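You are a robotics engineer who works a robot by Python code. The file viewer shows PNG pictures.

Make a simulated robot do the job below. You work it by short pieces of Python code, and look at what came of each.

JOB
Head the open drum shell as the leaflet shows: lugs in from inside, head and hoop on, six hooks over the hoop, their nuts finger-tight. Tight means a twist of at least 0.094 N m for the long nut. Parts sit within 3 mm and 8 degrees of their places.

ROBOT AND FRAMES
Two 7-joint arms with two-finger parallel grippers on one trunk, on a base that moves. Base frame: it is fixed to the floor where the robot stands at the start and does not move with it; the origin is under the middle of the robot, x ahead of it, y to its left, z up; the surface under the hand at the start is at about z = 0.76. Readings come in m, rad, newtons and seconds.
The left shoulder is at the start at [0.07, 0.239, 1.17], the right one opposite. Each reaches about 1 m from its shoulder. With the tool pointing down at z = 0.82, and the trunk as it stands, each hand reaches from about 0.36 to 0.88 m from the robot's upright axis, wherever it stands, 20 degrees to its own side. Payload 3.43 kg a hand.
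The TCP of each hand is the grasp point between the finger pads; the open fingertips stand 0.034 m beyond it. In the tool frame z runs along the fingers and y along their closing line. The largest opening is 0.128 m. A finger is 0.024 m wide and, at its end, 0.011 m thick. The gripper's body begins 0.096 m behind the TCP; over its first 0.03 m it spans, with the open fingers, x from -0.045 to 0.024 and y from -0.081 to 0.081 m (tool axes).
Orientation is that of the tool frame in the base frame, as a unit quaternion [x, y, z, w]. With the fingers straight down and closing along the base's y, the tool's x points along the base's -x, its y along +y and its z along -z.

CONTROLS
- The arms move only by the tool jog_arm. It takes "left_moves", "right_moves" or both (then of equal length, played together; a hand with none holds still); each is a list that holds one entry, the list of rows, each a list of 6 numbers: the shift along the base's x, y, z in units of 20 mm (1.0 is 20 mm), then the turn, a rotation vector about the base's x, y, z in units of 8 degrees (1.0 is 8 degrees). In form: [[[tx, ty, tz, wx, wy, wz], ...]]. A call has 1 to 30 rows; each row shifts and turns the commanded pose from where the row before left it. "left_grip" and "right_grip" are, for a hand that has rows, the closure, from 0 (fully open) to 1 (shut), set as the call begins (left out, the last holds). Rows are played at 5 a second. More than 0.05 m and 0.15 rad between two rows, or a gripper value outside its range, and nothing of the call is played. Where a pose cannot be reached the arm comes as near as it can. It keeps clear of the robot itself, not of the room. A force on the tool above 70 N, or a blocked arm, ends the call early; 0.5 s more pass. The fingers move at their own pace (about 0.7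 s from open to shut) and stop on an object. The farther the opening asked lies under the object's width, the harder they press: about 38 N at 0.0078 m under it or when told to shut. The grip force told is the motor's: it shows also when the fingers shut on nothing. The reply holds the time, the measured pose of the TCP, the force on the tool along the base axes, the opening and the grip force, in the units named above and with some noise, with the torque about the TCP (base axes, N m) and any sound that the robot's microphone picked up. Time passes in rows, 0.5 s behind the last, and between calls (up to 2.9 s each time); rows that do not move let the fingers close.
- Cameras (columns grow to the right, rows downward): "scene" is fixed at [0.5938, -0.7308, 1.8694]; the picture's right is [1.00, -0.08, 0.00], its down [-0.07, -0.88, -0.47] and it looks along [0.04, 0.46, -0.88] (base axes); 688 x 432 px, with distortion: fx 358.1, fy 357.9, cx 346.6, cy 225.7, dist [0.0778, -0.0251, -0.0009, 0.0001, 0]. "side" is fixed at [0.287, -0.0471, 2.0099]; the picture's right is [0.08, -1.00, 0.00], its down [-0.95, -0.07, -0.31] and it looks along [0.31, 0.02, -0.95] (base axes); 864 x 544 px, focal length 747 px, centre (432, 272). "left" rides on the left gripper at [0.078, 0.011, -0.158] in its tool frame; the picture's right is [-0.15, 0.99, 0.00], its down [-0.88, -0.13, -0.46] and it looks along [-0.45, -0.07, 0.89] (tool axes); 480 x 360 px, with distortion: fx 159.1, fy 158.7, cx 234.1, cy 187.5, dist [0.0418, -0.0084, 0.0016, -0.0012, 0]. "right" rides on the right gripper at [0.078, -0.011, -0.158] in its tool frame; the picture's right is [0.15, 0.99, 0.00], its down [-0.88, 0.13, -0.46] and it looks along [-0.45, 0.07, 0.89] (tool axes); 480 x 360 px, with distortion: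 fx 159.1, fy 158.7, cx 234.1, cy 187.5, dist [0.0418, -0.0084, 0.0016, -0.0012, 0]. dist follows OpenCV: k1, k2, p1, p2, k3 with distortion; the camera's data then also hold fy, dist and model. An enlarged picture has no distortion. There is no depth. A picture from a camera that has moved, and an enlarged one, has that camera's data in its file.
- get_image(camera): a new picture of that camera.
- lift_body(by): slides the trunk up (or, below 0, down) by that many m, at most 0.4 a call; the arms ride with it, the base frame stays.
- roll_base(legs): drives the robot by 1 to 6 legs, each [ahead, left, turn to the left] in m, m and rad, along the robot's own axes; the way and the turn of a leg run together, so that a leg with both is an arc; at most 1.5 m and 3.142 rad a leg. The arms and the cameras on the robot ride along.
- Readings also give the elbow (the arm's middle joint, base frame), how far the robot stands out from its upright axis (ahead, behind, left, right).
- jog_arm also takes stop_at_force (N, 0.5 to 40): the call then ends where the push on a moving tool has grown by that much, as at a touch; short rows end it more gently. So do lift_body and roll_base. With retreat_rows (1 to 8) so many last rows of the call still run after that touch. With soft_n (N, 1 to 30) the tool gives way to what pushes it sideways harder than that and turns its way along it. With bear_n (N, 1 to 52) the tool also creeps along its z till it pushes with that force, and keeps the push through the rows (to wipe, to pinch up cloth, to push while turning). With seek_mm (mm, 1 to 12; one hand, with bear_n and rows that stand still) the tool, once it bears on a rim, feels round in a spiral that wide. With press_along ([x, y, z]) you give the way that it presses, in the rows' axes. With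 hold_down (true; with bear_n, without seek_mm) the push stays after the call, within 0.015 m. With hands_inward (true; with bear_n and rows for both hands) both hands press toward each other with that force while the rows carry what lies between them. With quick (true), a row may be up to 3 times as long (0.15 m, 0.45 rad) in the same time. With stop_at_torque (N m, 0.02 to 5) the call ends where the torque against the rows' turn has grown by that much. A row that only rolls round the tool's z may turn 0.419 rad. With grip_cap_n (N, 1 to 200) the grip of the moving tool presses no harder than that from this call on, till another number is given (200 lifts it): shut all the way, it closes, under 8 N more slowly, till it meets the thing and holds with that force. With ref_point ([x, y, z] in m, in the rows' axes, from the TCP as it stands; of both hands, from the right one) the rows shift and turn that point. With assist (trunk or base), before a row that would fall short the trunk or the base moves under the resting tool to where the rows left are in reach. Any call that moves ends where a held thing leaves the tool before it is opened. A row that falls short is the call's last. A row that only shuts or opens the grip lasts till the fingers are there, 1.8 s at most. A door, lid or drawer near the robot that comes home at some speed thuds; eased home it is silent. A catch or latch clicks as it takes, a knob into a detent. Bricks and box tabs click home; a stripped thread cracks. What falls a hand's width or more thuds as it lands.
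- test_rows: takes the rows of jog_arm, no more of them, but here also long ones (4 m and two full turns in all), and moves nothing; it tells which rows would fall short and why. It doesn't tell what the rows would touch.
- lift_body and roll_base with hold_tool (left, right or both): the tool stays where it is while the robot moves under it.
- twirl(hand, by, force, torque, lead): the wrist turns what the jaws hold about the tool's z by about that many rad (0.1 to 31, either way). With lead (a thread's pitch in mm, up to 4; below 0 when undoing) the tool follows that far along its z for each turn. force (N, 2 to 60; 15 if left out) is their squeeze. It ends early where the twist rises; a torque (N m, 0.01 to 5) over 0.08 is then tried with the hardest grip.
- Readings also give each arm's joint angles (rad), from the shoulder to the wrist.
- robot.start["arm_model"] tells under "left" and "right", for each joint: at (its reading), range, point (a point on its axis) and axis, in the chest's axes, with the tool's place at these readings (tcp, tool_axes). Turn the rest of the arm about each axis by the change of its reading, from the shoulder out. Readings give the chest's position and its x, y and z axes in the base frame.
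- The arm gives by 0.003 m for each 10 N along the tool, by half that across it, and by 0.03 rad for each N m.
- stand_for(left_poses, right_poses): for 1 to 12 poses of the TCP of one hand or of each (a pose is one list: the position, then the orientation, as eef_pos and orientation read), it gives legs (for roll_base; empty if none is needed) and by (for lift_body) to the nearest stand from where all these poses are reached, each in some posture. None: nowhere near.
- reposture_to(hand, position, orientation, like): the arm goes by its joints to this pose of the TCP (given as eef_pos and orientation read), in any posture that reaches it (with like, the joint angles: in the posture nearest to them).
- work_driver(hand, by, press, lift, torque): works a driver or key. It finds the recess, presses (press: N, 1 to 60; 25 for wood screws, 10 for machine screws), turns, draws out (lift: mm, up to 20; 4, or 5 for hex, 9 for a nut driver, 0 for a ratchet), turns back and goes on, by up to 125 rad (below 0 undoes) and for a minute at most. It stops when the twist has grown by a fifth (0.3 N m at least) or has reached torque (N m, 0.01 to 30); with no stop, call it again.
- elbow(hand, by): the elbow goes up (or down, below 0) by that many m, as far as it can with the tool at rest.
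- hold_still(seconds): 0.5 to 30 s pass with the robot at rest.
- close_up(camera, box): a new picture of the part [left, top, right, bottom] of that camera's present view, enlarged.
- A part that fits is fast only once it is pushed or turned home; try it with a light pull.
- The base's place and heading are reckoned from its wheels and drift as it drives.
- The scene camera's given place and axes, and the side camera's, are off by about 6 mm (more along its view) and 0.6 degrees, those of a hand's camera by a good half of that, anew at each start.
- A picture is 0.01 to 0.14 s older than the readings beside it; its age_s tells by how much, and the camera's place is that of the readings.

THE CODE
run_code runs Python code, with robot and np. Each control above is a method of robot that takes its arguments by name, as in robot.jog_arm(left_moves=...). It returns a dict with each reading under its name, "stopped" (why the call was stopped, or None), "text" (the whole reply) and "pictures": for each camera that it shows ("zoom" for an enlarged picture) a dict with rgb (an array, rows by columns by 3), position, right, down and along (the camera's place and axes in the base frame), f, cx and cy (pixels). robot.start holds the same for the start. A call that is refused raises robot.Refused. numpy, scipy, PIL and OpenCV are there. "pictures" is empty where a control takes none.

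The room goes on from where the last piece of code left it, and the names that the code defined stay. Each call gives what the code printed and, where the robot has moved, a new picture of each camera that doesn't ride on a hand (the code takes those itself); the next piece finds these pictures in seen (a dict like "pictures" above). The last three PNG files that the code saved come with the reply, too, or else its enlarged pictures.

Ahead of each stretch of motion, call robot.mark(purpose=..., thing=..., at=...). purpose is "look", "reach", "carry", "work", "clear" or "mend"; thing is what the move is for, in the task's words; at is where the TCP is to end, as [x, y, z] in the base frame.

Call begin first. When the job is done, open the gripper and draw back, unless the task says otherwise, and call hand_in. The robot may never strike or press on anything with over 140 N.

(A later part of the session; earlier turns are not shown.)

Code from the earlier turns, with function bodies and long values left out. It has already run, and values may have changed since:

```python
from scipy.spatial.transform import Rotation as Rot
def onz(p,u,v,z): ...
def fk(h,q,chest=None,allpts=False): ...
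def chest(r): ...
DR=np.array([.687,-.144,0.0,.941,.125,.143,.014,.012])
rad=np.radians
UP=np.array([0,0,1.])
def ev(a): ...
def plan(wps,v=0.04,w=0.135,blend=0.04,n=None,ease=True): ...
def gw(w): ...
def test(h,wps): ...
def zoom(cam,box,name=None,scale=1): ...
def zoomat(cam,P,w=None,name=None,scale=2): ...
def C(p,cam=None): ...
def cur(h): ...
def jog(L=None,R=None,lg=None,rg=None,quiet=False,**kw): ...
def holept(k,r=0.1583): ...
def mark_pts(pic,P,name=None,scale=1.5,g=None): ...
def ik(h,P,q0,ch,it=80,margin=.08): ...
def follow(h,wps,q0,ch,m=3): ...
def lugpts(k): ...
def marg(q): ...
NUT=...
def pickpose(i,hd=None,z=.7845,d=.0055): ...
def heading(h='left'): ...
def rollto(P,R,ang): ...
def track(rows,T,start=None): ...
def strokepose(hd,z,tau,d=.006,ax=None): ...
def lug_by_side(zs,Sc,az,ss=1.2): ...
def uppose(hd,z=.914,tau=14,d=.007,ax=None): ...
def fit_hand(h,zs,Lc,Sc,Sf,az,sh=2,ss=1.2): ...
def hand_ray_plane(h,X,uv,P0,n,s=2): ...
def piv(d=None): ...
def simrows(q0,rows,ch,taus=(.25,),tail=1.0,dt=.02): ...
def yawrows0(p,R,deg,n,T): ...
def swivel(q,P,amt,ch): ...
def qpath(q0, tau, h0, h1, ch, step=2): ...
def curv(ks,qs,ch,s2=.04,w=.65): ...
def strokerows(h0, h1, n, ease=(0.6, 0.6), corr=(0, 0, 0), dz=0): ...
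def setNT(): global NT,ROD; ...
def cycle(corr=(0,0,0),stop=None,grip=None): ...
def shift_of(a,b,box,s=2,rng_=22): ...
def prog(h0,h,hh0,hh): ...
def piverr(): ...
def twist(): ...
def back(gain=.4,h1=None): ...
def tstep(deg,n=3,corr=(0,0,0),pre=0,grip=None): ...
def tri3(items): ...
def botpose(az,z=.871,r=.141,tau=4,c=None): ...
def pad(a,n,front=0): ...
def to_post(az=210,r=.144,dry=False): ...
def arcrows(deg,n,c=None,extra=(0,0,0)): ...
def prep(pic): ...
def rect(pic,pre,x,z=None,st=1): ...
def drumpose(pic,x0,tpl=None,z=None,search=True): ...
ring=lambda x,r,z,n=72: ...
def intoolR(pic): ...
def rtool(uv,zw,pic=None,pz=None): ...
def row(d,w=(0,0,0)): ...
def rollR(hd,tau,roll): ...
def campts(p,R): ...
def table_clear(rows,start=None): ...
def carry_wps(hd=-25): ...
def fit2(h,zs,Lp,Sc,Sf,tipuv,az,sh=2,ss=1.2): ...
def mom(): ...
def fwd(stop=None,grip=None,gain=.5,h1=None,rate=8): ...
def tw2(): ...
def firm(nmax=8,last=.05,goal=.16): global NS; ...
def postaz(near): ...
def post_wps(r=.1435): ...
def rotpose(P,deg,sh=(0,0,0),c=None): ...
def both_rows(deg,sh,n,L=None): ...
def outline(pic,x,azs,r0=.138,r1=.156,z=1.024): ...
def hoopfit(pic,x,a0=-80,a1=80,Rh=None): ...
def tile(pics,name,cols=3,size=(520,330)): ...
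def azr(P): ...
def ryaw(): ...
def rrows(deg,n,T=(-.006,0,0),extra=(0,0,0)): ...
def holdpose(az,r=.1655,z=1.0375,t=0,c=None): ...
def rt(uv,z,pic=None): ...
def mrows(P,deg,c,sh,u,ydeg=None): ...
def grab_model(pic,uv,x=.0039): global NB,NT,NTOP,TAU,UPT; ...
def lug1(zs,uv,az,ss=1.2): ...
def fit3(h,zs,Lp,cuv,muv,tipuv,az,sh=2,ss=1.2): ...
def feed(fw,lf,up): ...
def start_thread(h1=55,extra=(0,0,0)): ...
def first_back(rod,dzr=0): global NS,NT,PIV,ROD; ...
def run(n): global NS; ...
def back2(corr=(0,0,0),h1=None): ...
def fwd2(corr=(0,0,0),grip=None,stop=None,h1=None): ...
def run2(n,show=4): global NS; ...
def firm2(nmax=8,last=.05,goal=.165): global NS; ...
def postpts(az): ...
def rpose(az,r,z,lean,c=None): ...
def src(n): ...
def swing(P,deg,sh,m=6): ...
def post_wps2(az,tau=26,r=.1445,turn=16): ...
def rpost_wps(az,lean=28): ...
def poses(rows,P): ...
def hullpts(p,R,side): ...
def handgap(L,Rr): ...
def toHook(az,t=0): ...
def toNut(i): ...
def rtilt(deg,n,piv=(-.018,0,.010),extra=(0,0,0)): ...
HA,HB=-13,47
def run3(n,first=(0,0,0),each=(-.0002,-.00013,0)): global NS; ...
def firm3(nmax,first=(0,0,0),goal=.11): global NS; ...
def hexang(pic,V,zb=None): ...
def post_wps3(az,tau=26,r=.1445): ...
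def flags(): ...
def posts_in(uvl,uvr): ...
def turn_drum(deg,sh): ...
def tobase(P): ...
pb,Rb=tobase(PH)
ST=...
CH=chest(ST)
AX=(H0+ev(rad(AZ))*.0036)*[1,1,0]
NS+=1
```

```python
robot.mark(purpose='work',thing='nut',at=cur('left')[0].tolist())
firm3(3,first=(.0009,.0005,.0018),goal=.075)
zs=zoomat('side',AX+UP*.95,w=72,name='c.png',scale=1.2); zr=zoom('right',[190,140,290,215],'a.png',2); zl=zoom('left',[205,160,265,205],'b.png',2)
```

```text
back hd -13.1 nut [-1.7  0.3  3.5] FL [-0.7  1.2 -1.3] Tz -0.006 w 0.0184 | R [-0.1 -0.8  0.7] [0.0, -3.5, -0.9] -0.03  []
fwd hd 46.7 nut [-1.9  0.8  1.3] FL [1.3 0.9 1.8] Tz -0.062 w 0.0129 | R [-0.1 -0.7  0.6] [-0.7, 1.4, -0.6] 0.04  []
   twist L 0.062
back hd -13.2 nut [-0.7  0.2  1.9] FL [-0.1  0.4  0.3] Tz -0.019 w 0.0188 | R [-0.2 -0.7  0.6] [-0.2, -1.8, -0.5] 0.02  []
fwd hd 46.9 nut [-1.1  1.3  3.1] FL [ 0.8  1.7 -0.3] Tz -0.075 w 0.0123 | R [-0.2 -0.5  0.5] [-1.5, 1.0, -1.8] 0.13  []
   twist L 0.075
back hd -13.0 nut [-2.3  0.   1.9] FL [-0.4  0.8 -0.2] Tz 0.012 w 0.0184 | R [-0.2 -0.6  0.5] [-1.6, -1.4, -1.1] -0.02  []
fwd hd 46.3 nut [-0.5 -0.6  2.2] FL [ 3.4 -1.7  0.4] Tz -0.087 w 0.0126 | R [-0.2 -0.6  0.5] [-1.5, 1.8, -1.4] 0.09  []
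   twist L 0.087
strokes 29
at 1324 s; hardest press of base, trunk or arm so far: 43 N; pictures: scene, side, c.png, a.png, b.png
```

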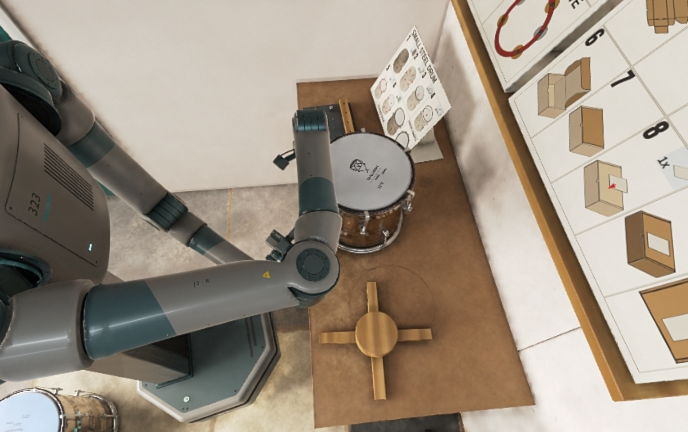

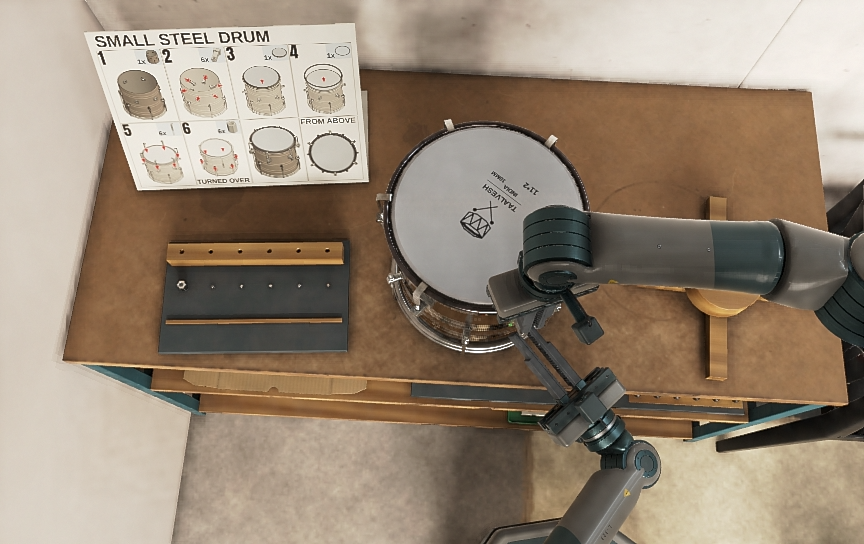

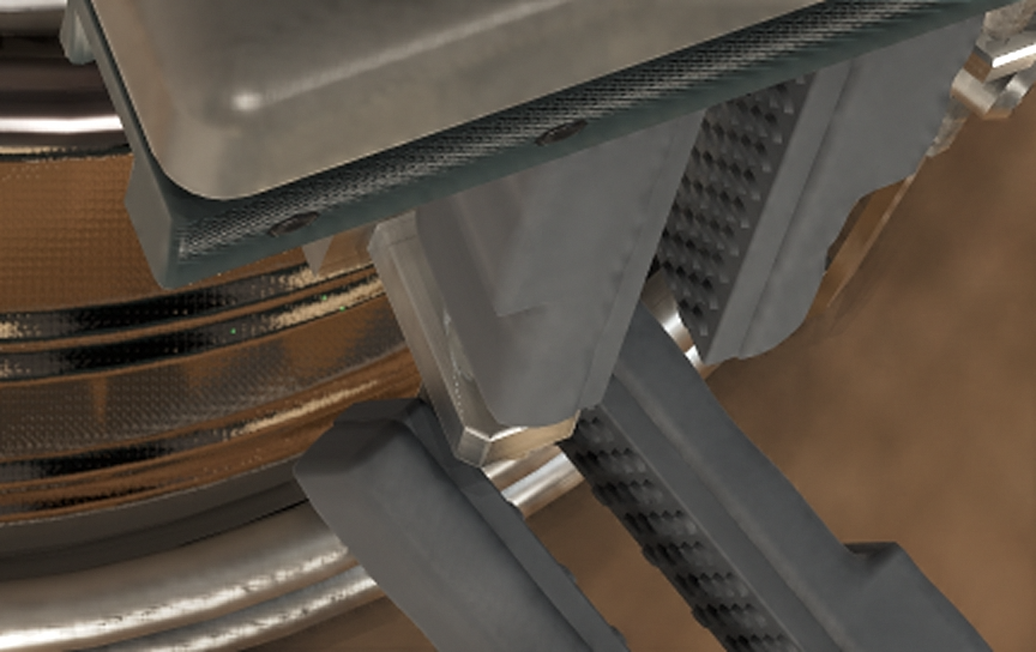

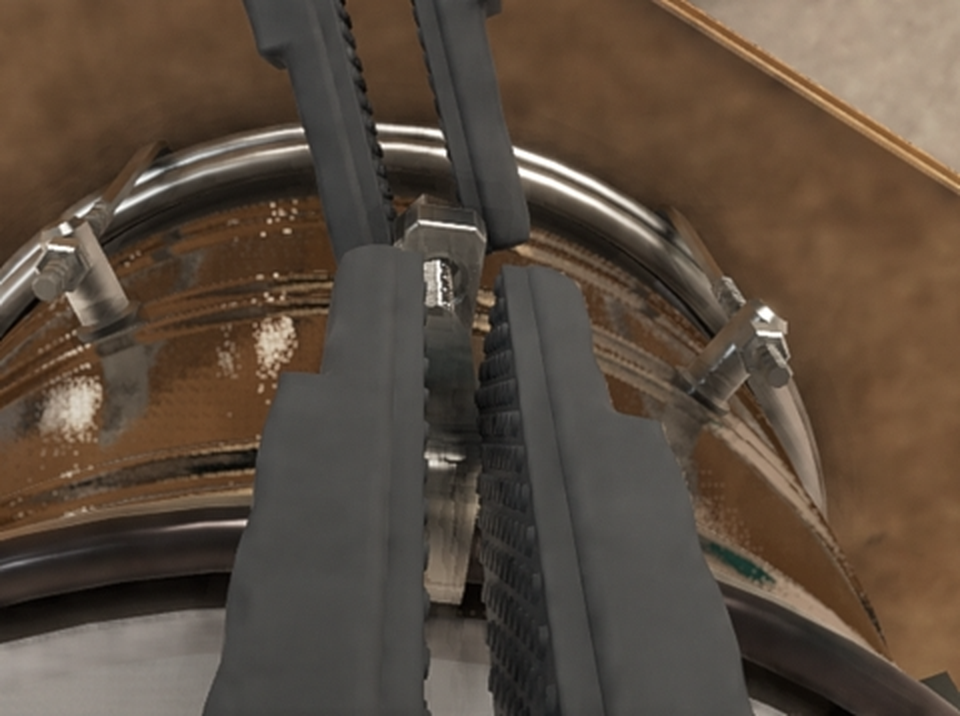

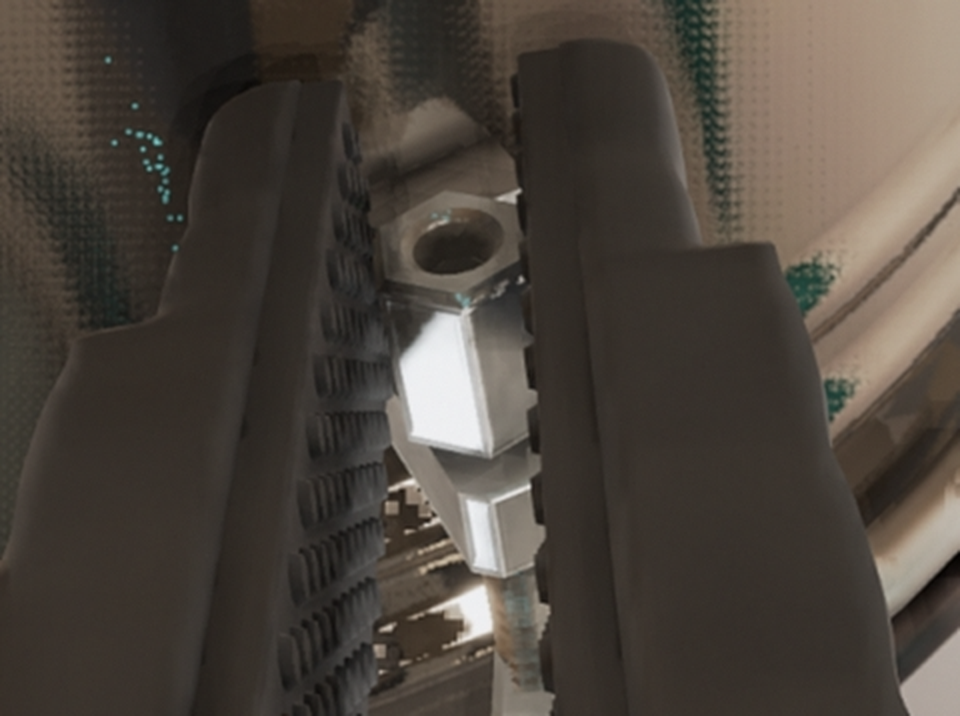

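```python
def finish(nmax=2,goal=.17,first=(0,0,0)):
    global NS
    for i in range(nmax):
        back2(corr=np.array([-.0002,-.0001,0])+(np.array(first) if i==0 else 0)); NS+=1
        for j in range(3):
            t=tstep(20 if j<2 else HB-heading(),n=3,pre=2 if j==0 else 0,grip=gw(.005))
            if t>goal or ST['stopped'] or ST['left_gripper_width']>.0133 or 'leant' in ST['text']: return t
    return t
robot.mark(purpose='work',thing='nut',at=cur('left')[0].tolist())
finish(2,first=(.0005,-.0002,0))
zs=zoomat('side',AX+UP*.95,w=72,name='c.png',scale=1.2); zr=zoom('right',[190,140,290,215],'a.png',2); zl=zoom('left',[205,160,265,205],'b.png',2)
```

```text
back hd -13.3 nut [-1.9  1.6  1.9] FL [ 0.  -0.1 -0.3] Tz 0.022 w 0.0185 | R [-0.2 -0.6  0.4] [-0.4, -1.1, -1.9] -0.01  []
hd 6.5 twist L 0.132 R 0.090 F [ 0.05  0.86 -0.37] [-1.5, -0.23, -1.93] w 0.0123 28.3  []
hd 26.5 twist L 0.133 R 0.080 F [-0.81  1.92  0.4 ] [-1.69, 0.0, -1.98] w 0.0123 28.0  []
hd 47.1 twist L 0.097 R 0.100 F [0.17 2.33 0.46] [-2.16, 1.08, -1.92] w 0.0122 27.8  []
back hd -12.5 nut [-1.4  0.2  2.4] FL [0.2 0.7 0.7] Tz -0.029 w 0.0184 | R [-0.2 -0.6  0.3] [-0.8, -0.3, -2.3] -0.01  []
hd 7.0 twist L 0.267 R 0.160 F [ 0.61  0.76 -0.04] [-0.6, -0.79, -1.98] w 0.0131 32.1  []
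at 1334 s; hardest press of base, trunk or arm so far: 43 N; pictures: scene, side, c.png, a.png, b.png
```

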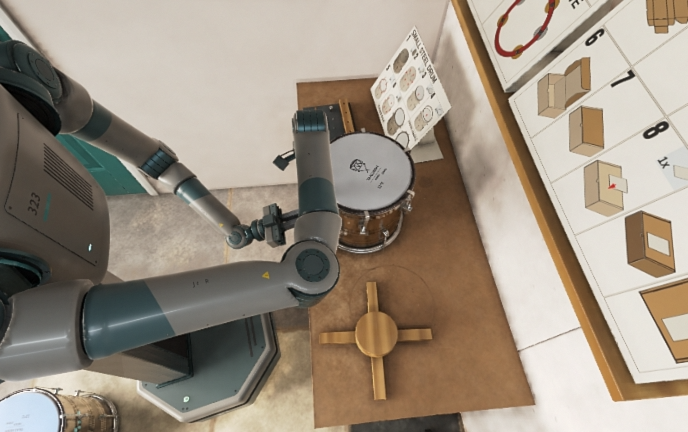

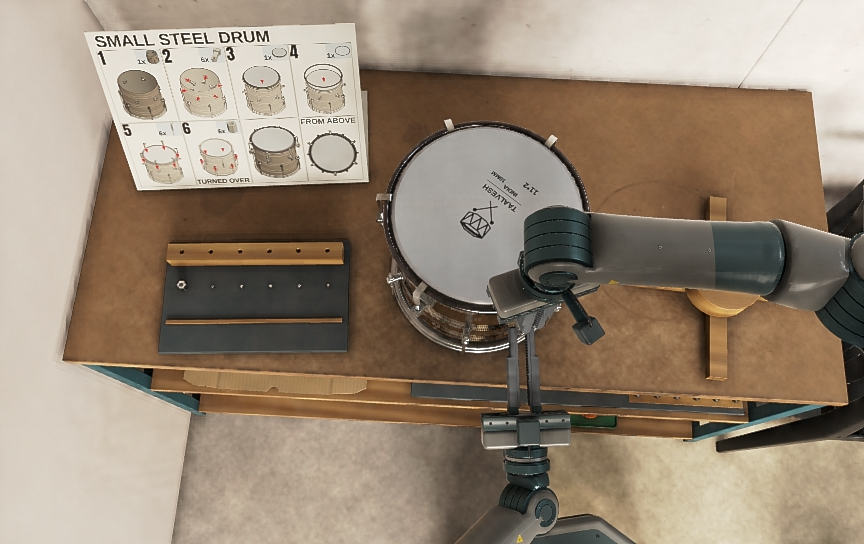

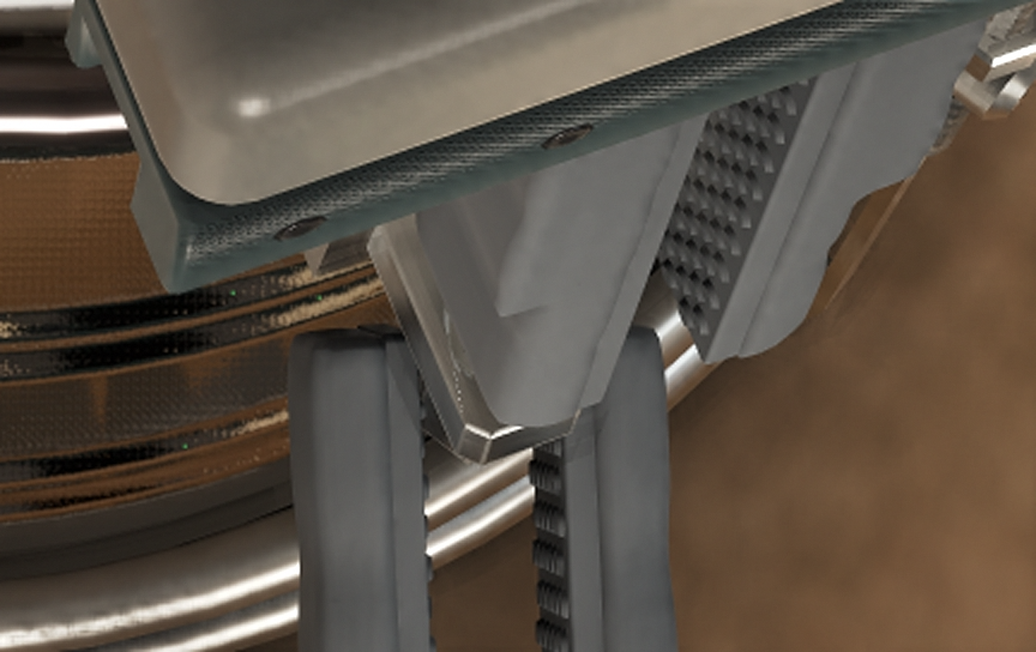

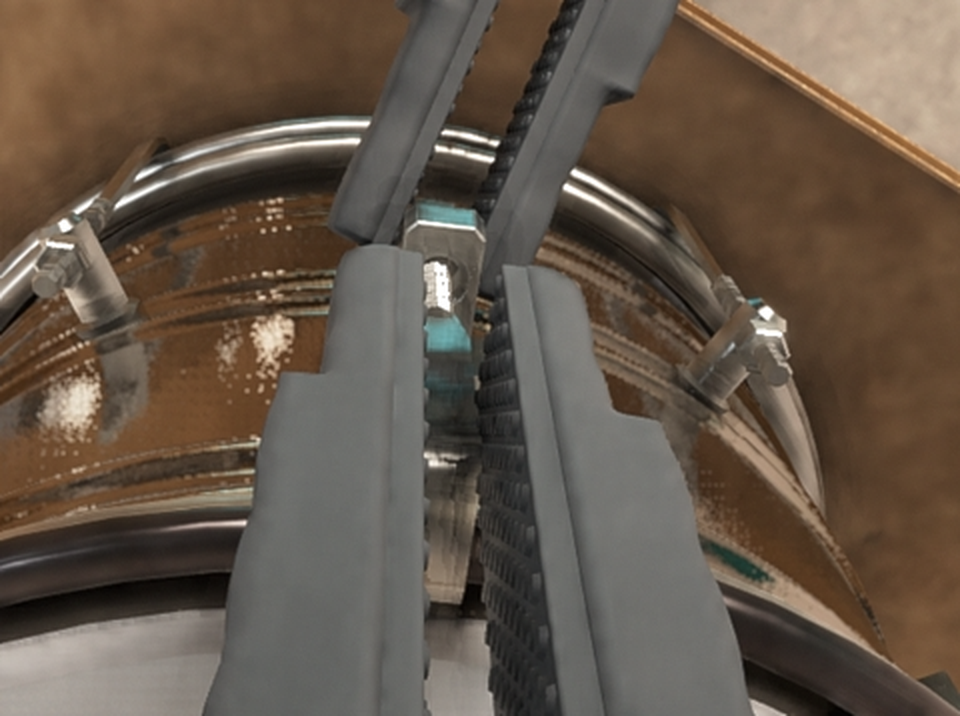

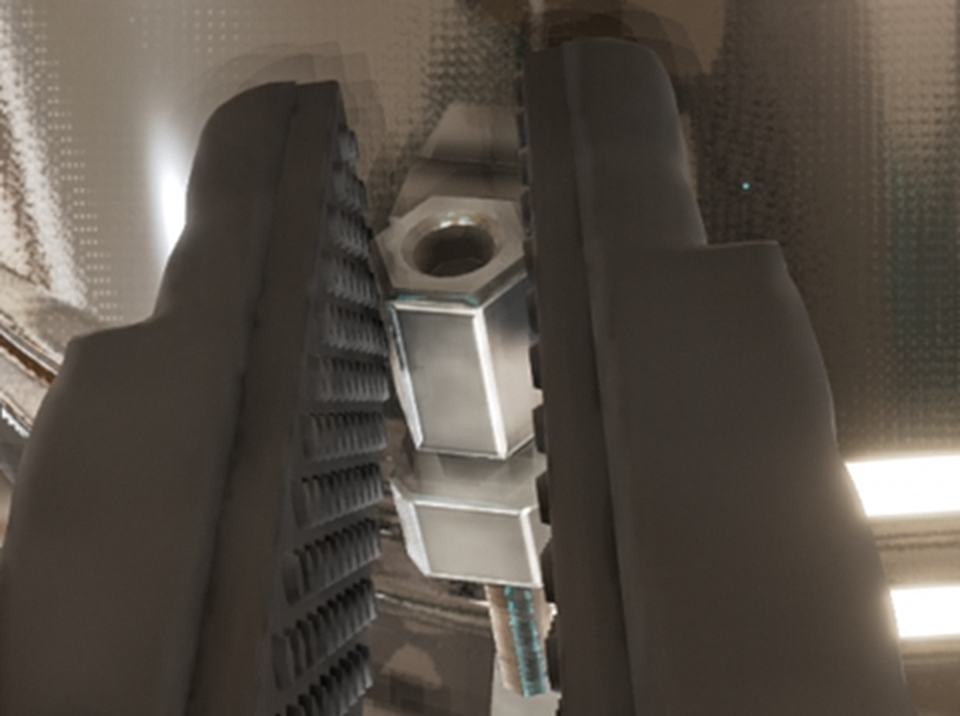

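```python
DR[:3]=[0.7005,-0.0992,DR[2]-rad(.2)]
azL=postaz(175); azR=postaz(235); print(azL,azR)
W=post_wps3(azL); tl=test('left',W+swing(W[-1],-60,(0,0,0))); print(tl[:400])
rowsL=plan([cur('left')]+W[:3],w=.145)
WR=rpost_wps(azR); WR[2]=rpose(azR,.178,.895,28); WR[3]=rpose(azR,.1525,.865,28); tr=test('right',WR+swing(WR[-1],-60,(0,0,0))); print(tr[:400])
rowsR=plan([cur('right')]+WR[:3],v=.03,w=.11,blend=.02); n=len(rowsL)+2; g=handgap(pad(rowsL,n,2),pad(rowsR,n,n-len(rowsR))).min(); print(n,g,table_clear(rowsL).min())
assert 'short' not in tl+tr and g>.05 and n<=30
robot.mark(purpose='reach',thing='drum shell',at=W[2][0].tolist())
jog(pad(rowsL,n,2),pad(rowsR,n,n-len(rowsR)),lg=gw(.027),rg=gw(.03),quiet=True); print(flags())
for h,T in(('left',W[2]),('right',WR[2])): p,R=cur(h); print(h,(p-T[0]).round(4),np.degrees(Rot.from_matrix(R@T[1].T).as_rotvec()).round(1),ST[h+'_ft_force'],ST[h+'_joint angles'])
zl=zoom('left',[180,130,290,212],'a.png',2); zr=zoom('right',[190,125,300,207],'b.png',2)
zs=zoomat('side',holept(1)+UP*.03,w=72); mark_pts(zs,lugpts(1),'c.png',1.2);
```

```text
173.52447178093738 233.52447178093738
every row is in reach
every row is in reach
27 0.066 0.103
(None, [])
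left [-0.0012 -0.0001 -0.0002] [ 0.1  0.1 -0.5] [0.1, 0.4, -0.4] [0.49, 0.892, -1.45, 2.021, -0.63, -0.845, -1.527]
right [-0.0024  0.0024  0.0026] [0.3 0.2 0.1] [0.0, -0.3, -0.4] [1.101, 0.452, -1.667, 1.854, -2.443, 1.066, -2.262]
at 1340 s; hardest press of base, trunk or arm so far: 43 N; pictures: scene, side, a.png, b.png, c.png
```

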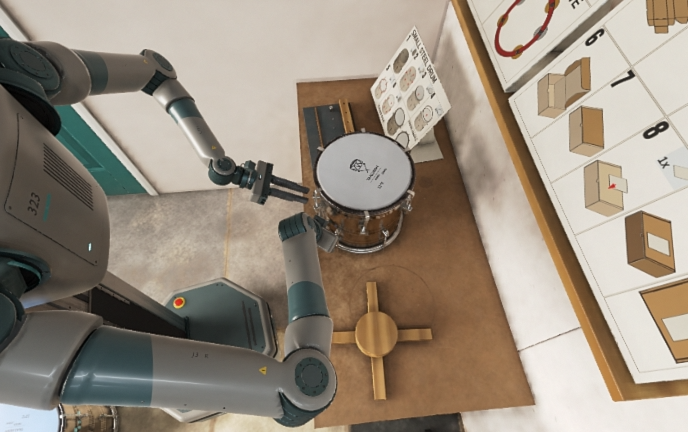

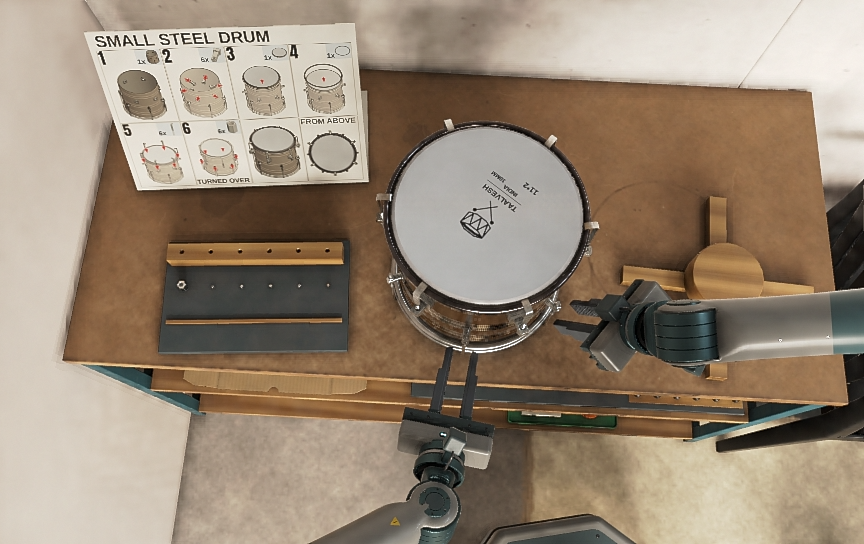

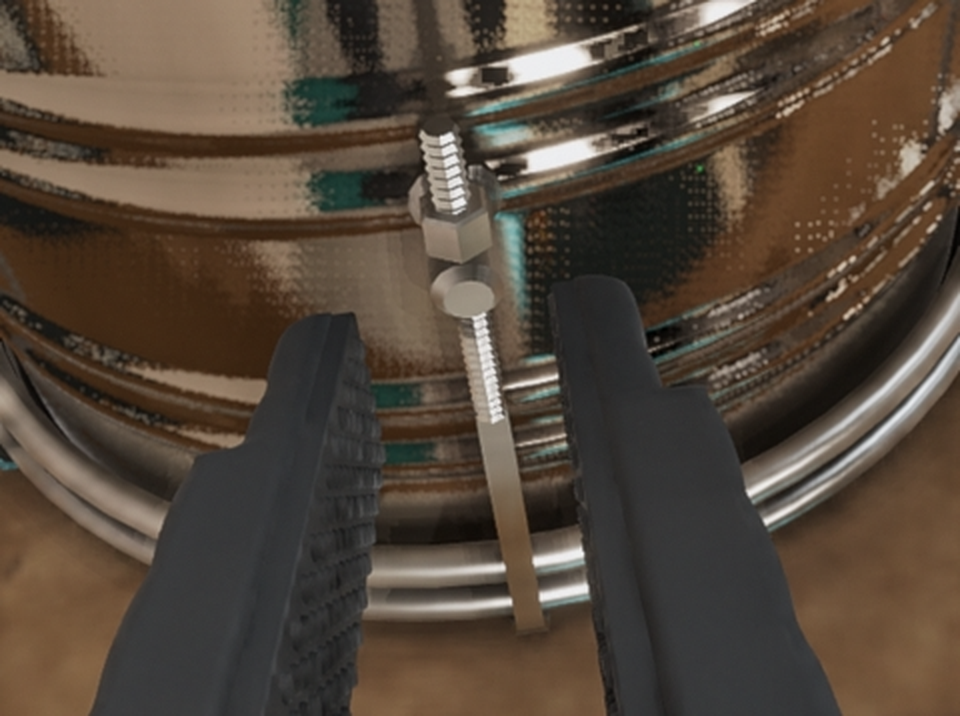

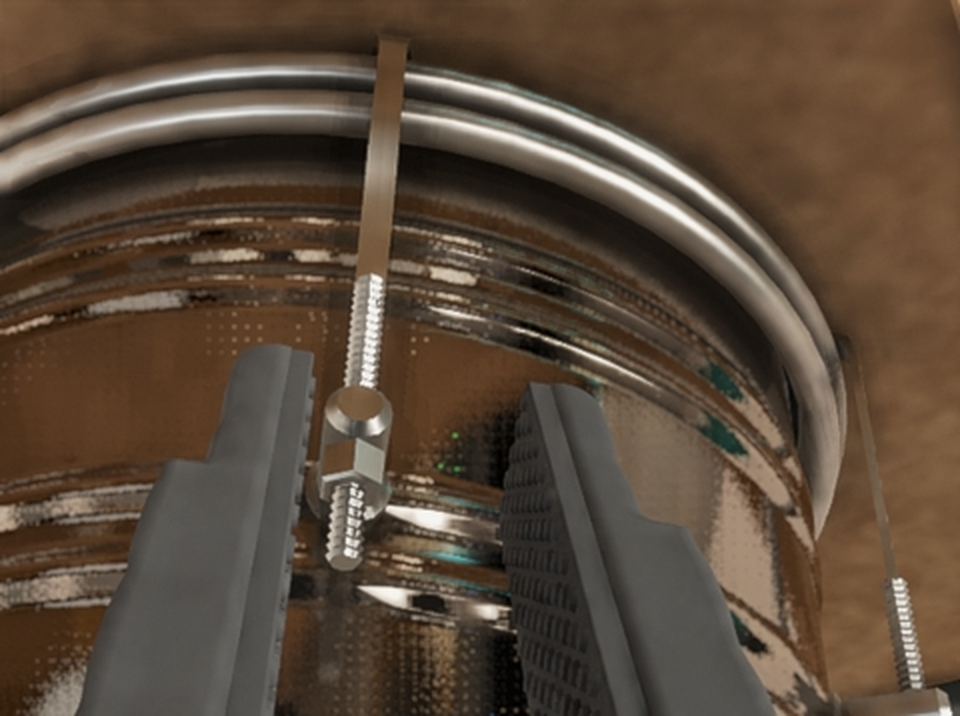

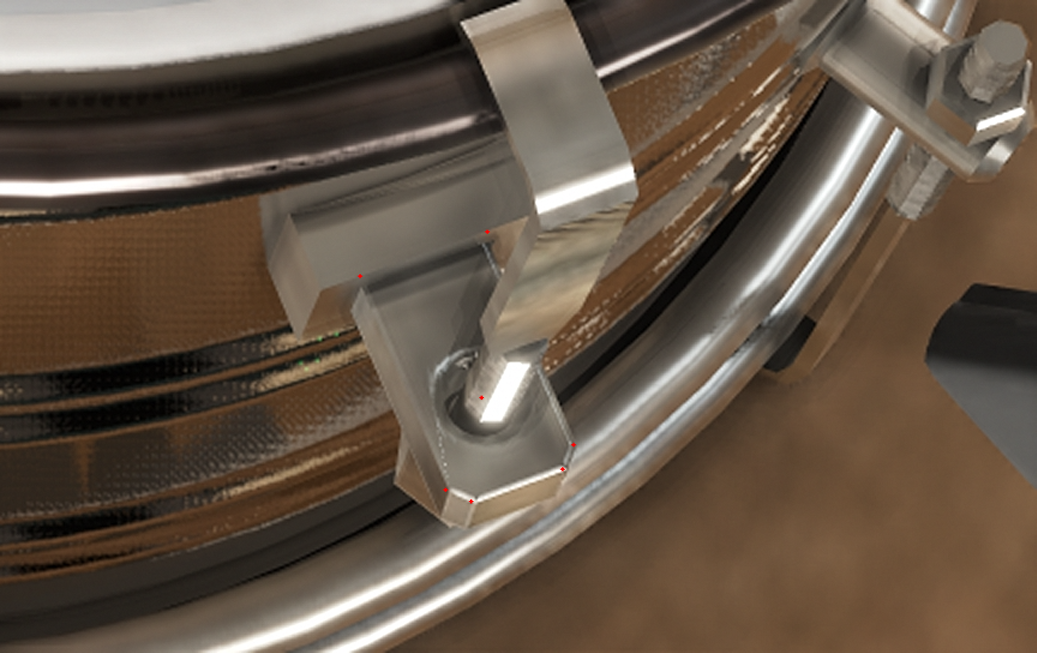

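```python
posts_in((469,298),(359,406))
if .010<ST['left_gripper_width']<.0118 and .010<ST['right_gripper_width']<.0118 and np.linalg.norm(ST['left_mean force'])<4:
    turn_drum(-59.3,(0,0,0))
    zs3=zoom('side',[390,100,650,380],'b.png',1.3); xl=drumpose(zs3,DR[:3]+[0.005,-.003,rad(-60)]); xh=hoopfit(zs3,xl-[.007,-.002,0],-120,120)
    DR[:3]=[xh[0]+.001,xh[1]-.002,xl[2]+rad(.6)]; AZ=(np.degrees(DR[2])+120)%360; print(AZ,DR[:3])
    zs=zoomat('side',holept(2)+UP*.03,w=72); im=mark_pts(zs,lugpts(2),'a.png',1.2)
    zc=zoomat('scene',holept(2)+UP*.03,w=70,name='c.png',scale=1.4)
```

```text
left [ 6.   2.1 50.2] r 0.1621
right [-6.5 -5.6 61.9] r 0.1579
[ 0.0342 -0.0063 -0.0018] [ 0.0192  0.0169 -0.0326]
[-0.4, -0.1, 1.5] [-0.6, -0.2, -0.2] None
left [ 0.5272 -0.0808  0.891 ] [-0.05, 0.44, 0.25] [-0.03, -0.03, 0.6] 0.0111 38.5
right [ 0.6022 -0.2329  0.8921] [1.22, -0.65, -0.07] [-0.03, -0.09, 0.28] 0.0107 38.1
every row is in reach
(None, [])
left [0.6269 0.059  0.8911] [-3.4, -3.2, 3.5] [-0.31, -0.04, 0.67] 0.0112 [0.794, 0.614, -0.984, 0.682, -0.813, 1.237, -1.89]
right [ 0.535  -0.0829  0.8931] [2.5, 0.7, 1.5] [-0.02, 0.18, 0.58] 0.0107 [1.023, -0.197, -1.688, 1.269, -2.559, 1.562, -1.25]
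-65.38778084520595 -5.2745967373335345
drum [ 0.709 -0.103] deg -275.58 corr 0.97
hoop [ 0.7027 -0.0971  0.1478] 97 rms 0.00033
205.02327116643778 [ 0.7037 -0.0991 -4.7992]
at 1351 s; hardest press of base, trunk or arm so far: 43 N; pictures: scene, side, b.png, a.png, c.png
```

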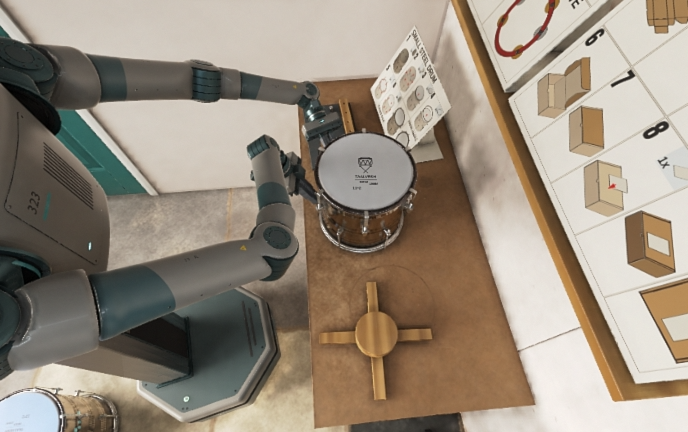

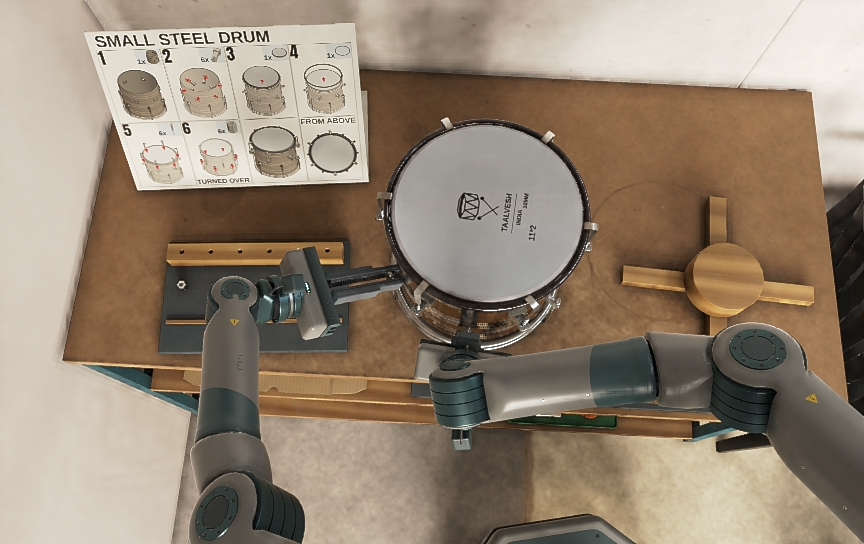

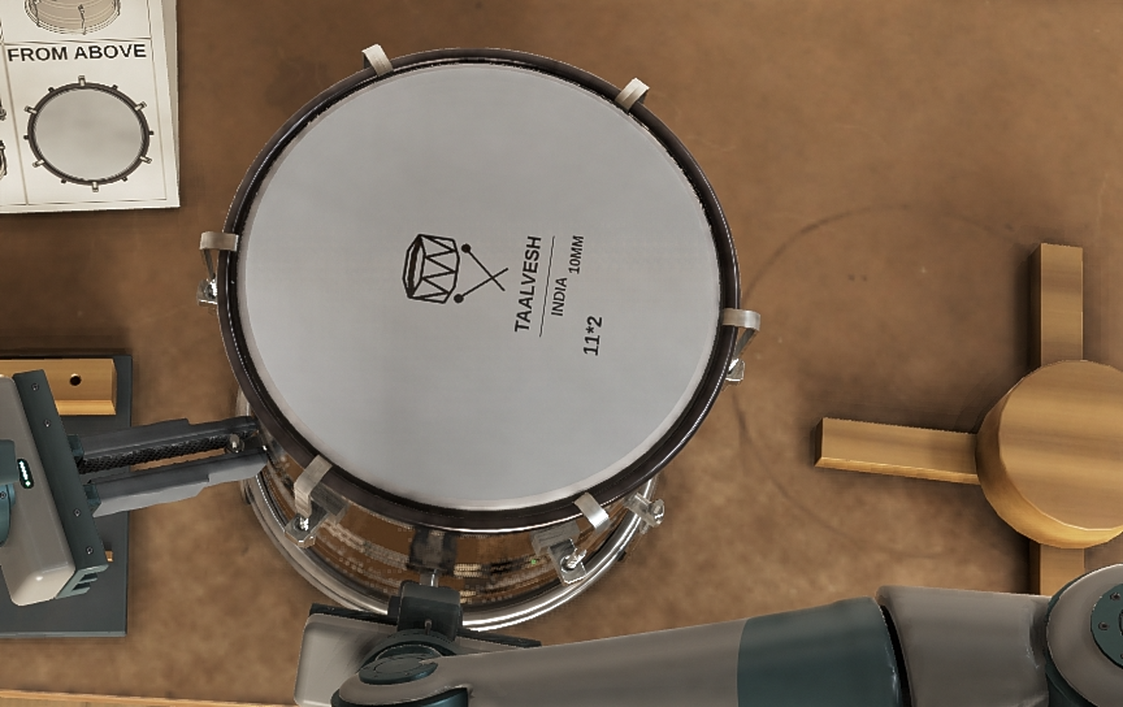

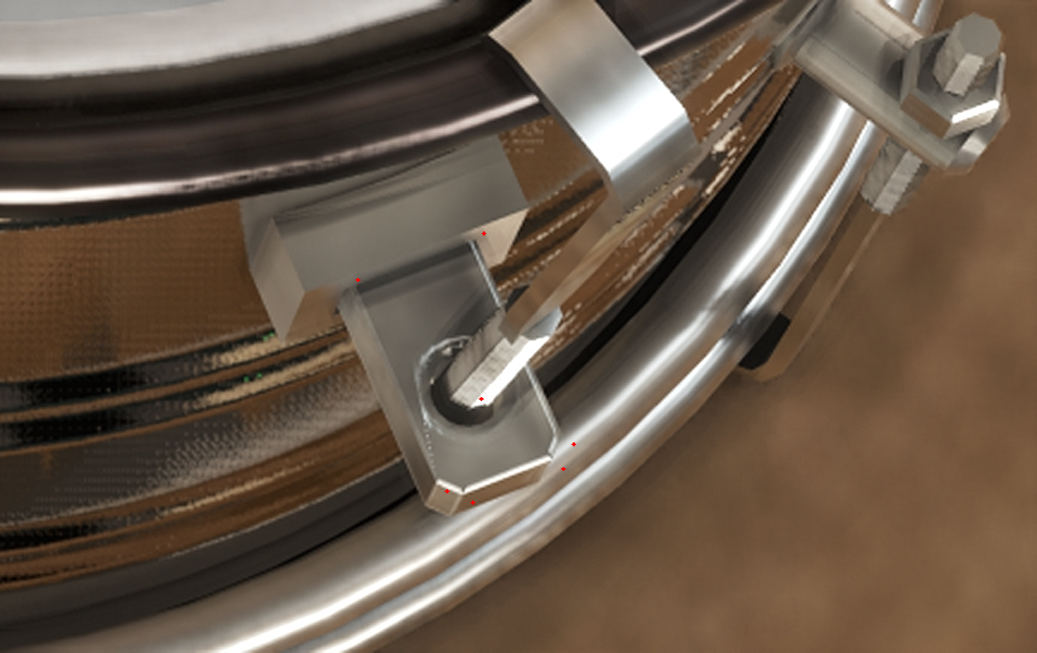

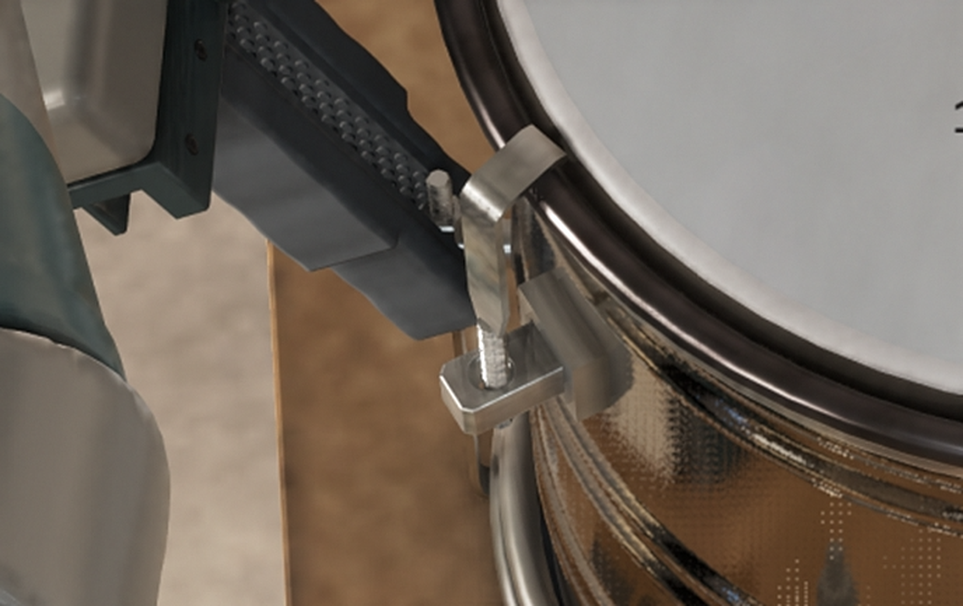

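```python
H0=lug1(zs,(462,491),AZ); print('hole',H0.round(4),'r',np.hypot(*(H0-DR[:3])[:2]).round(4),'t',((H0-DR[:3])@np.cross(UP,ev(rad(AZ)))).round(4))
zn=zoomat('side',NUT[0],w=72); a=np.asarray(zn['rgb']).astype(float).mean(2); m=(a>150); m[:150]=0; m[400:]=0; m[:,:330]=0; m[:,540:]=0
ys,xs=np.nonzero(m); uv=((xs.min()+xs.max())/2,(ys.min()+ys.max())/2); print(uv,xs.min(),xs.max(),ys.min(),ys.max())
N0=onz(C(zn),(xs.min()+52),(ys.min()+44),.7895); print(N0,NUT[0]); assert np.linalg.norm(N0-NUT[0])<.005
NUT[0]=N0+[0,.0015,0]; WL=toNut(0); P=pickpose(0)
p,R=cur('left'); B0=(p-R[:,2]*.055+UP*.008,R); PH=(P[0]+UP*.105,P[1])
qb,e,_=ik('left',B0,ST['left_joint angles'],CH); qh,e2,el=ik('left',PH,[0.72,0.82,-1.48,1.11,-0.7,-0.84,-0.86],CH)
mz=min(hullpts(*fk('left',qb+(qh-qb)*s,CH),'left')[:,2].min() for s in np.linspace(0,1,11)); print(e,e2,mz,qh.round(2))
w,o_=follow('left',[WL[-1],P],qh,CH); print(w,o_[-1][0].round(2))
WR=toHook(AZ,t=.001); rowsR=plan([cur('right')]+WR,v=.025,w=.10,blend=.02); n=len(rowsR)+1
rowsL=plan([cur('left'),B0],n=5); t=test('left',[B0])+test('right',WR); print(t[:200])
assert 'short' not in t and mz>.835 and w<.002
robot.mark(purpose='reach',thing='hook and nut',at=WL[-1][0].tolist())
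jog(pad(rowsL,n,1),pad(rowsR,n,1),lg=gw(.026),rg=gw(.036),quiet=True); print(flags())
pb,Rb=tobase(PH)
ST=robot.reposture_to(hand='left',position=pb.tolist(),orientation=Rot.from_matrix(Rb).as_quat().tolist(),like=qh.tolist()); CH=chest(ST); print(flags(),ST['left_joint angles'],(cur('left')[0]-PH[0]).round(4))
if not ST['stopped'] and np.linalg.norm(cur('left')[0]-PH[0])<.008:
    jog(plan([cur('left'),WL[-1]],v=.025),quiet=True); print(flags())
for h,T in(('left',WL[-1]),('right',WR[-1])): p,R=cur(h); print(h,(p-T[0]).round(4),np.degrees(Rot.from_matrix(R@T[1].T).as_rotvec()).round(1),ST[h+'_ft_force'],ST[h+'_joint angles'])
zr=zoom('right',[190,140,290,215],'a.png',2); zl=zoom('left',[205,150,265,195],'b.png',2); zs=zoomat('side',NUT[0],w=72,name='c.png',scale=1.2)
```

```text
hole [ 0.5614 -0.1649  0.9457] r 0.1568 t -0.0006
(np.float64(423.5), np.float64(287.5)) 372 475 233 342
[0.6236 0.404  0.7895] [0.6245 0.4031 0.7895]
0.00010447927606575881 0.00015099421173579044 0.8302102027107509 [ 0.77  0.9  -1.46  1.06 -0.7  -0.66 -0.78]
0.00026297802189921625 [ 0.7   0.57 -1.52  0.4  -1.19 -0.55 -0.16]
every row is in reachevery row is in reach
Traceback (most recent call last):
  File "code316", line 12, in <module>
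    assert 'short' not in t and mz>.835 and w<.002
           ^^^^^^^^^^^^^^^^^^^^^^^^^^^^^^^^^^^^^^^
AssertionError
at 1351 s; hardest press of base, trunk or arm so far: 43 N; pictures: scene, side, 1880_zoom.png
```

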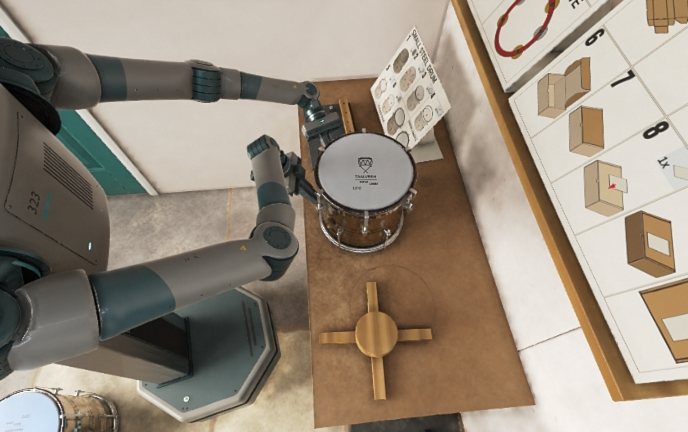

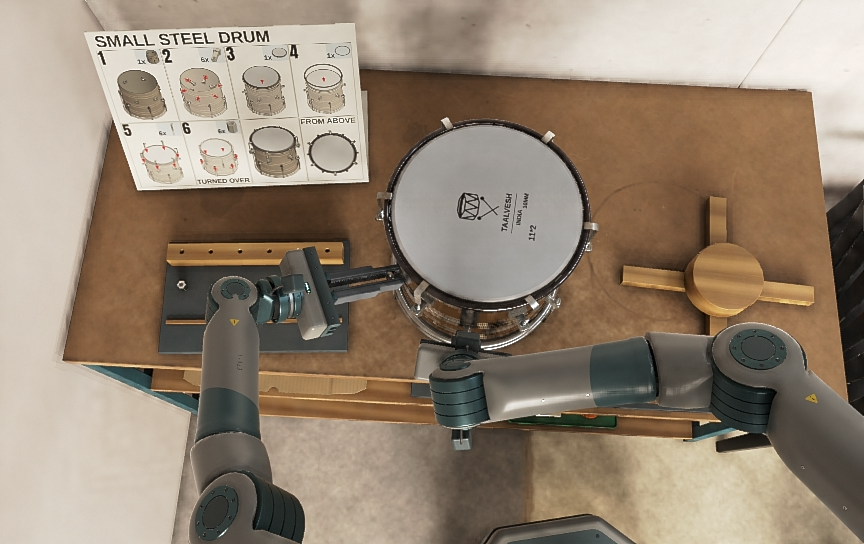

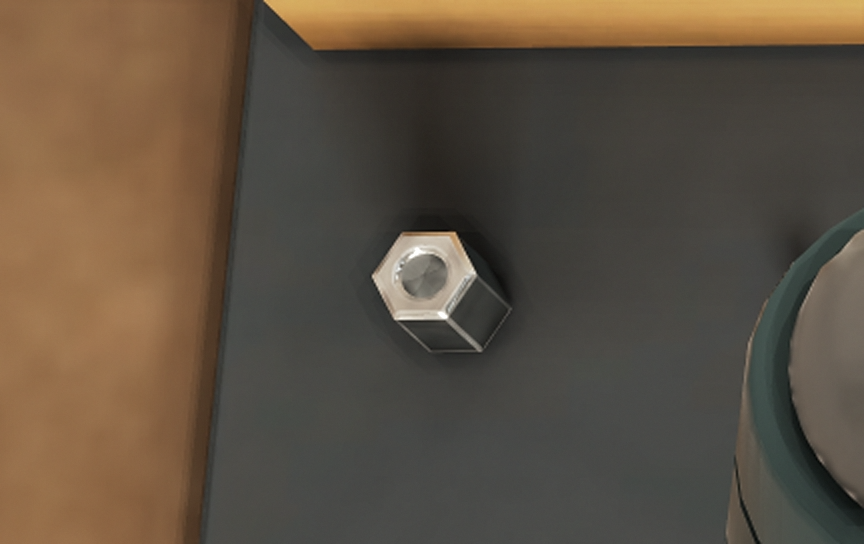

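```python
PH=(P[0]+UP*.125,P[1])
qh,e2,el=ik('left',PH,[0.72,0.82,-1.48,1.11,-0.7,-0.84,-0.86],CH)
mz=min(hullpts(*fk('left',qb+(qh-qb)*s,CH),'left')[:,2].min() for s in np.linspace(0,1,11)); print(e2,mz,qh.round(2))
assert mz>.835
robot.mark(purpose='reach',thing='hook and nut',at=WL[-1][0].tolist())
jog(pad(rowsL,n,1),pad(rowsR,n,1),lg=gw(.026),rg=gw(.036),quiet=True); print(flags())
pb,Rb=tobase(PH)
ST=robot.reposture_to(hand='left',position=pb.tolist(),orientation=Rot.from_matrix(Rb).as_quat().tolist(),like=qh.tolist()); CH=chest(ST); print(flags(),ST['left_joint angles'],(cur('left')[0]-PH[0]).round(4))
t=test('left',[WL[-1],P]); print(t[:300])
if not ST['stopped'] and np.linalg.norm(cur('left')[0]-PH[0])<.008 and 'short' not in t:
    jog(plan([cur('left'),WL[-1]],v=.025),quiet=True); print(flags())
for h,T in(('left',WL[-1]),('right',WR[-1])): p,R=cur(h); print(h,(p-T[0]).round(4),np.degrees(Rot.from_matrix(R@T[1].T).as_rotvec()).round(1),ST[h+'_ft_force'],ST[h+'_joint angles'])
zr=zoom('right',[190,140,290,215],'a.png',2); zl=zoom('left',[205,150,265,195],'b.png',2); zs=zoomat('side',NUT[0],w=72,name='c.png',scale=1.2)
```

```text
0.0001593838393213696 0.8480022398658171 [ 0.79  0.94 -1.46  1.14 -0.64 -0.67 -0.84]
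(None, [])
(None, []) [0.764, 0.962, -1.414, 1.182, -0.63, -0.677, -0.89] [0.0011 0.     0.0008]
every row is in reach
(None, [])
left [-0.0019  0.0004 -0.0011] [ 0.2 -0.3  0.1] [0.3, -0.5, -0.3] [0.67, 0.667, -1.401, 0.606, -1.1, -0.586, -0.377]
right [ 0.0004  0.0004 -0.0003] [-0.3 -0.3 -0.6] [-0.8, 0.5, 0.0] [1.271, 0.077, -1.47, 1.532, -1.883, 1.637, -1.913]
at 1361 s; hardest press of base, trunk or arm so far: 43 N; pictures: scene, side, a.png, b.png, c.png
```

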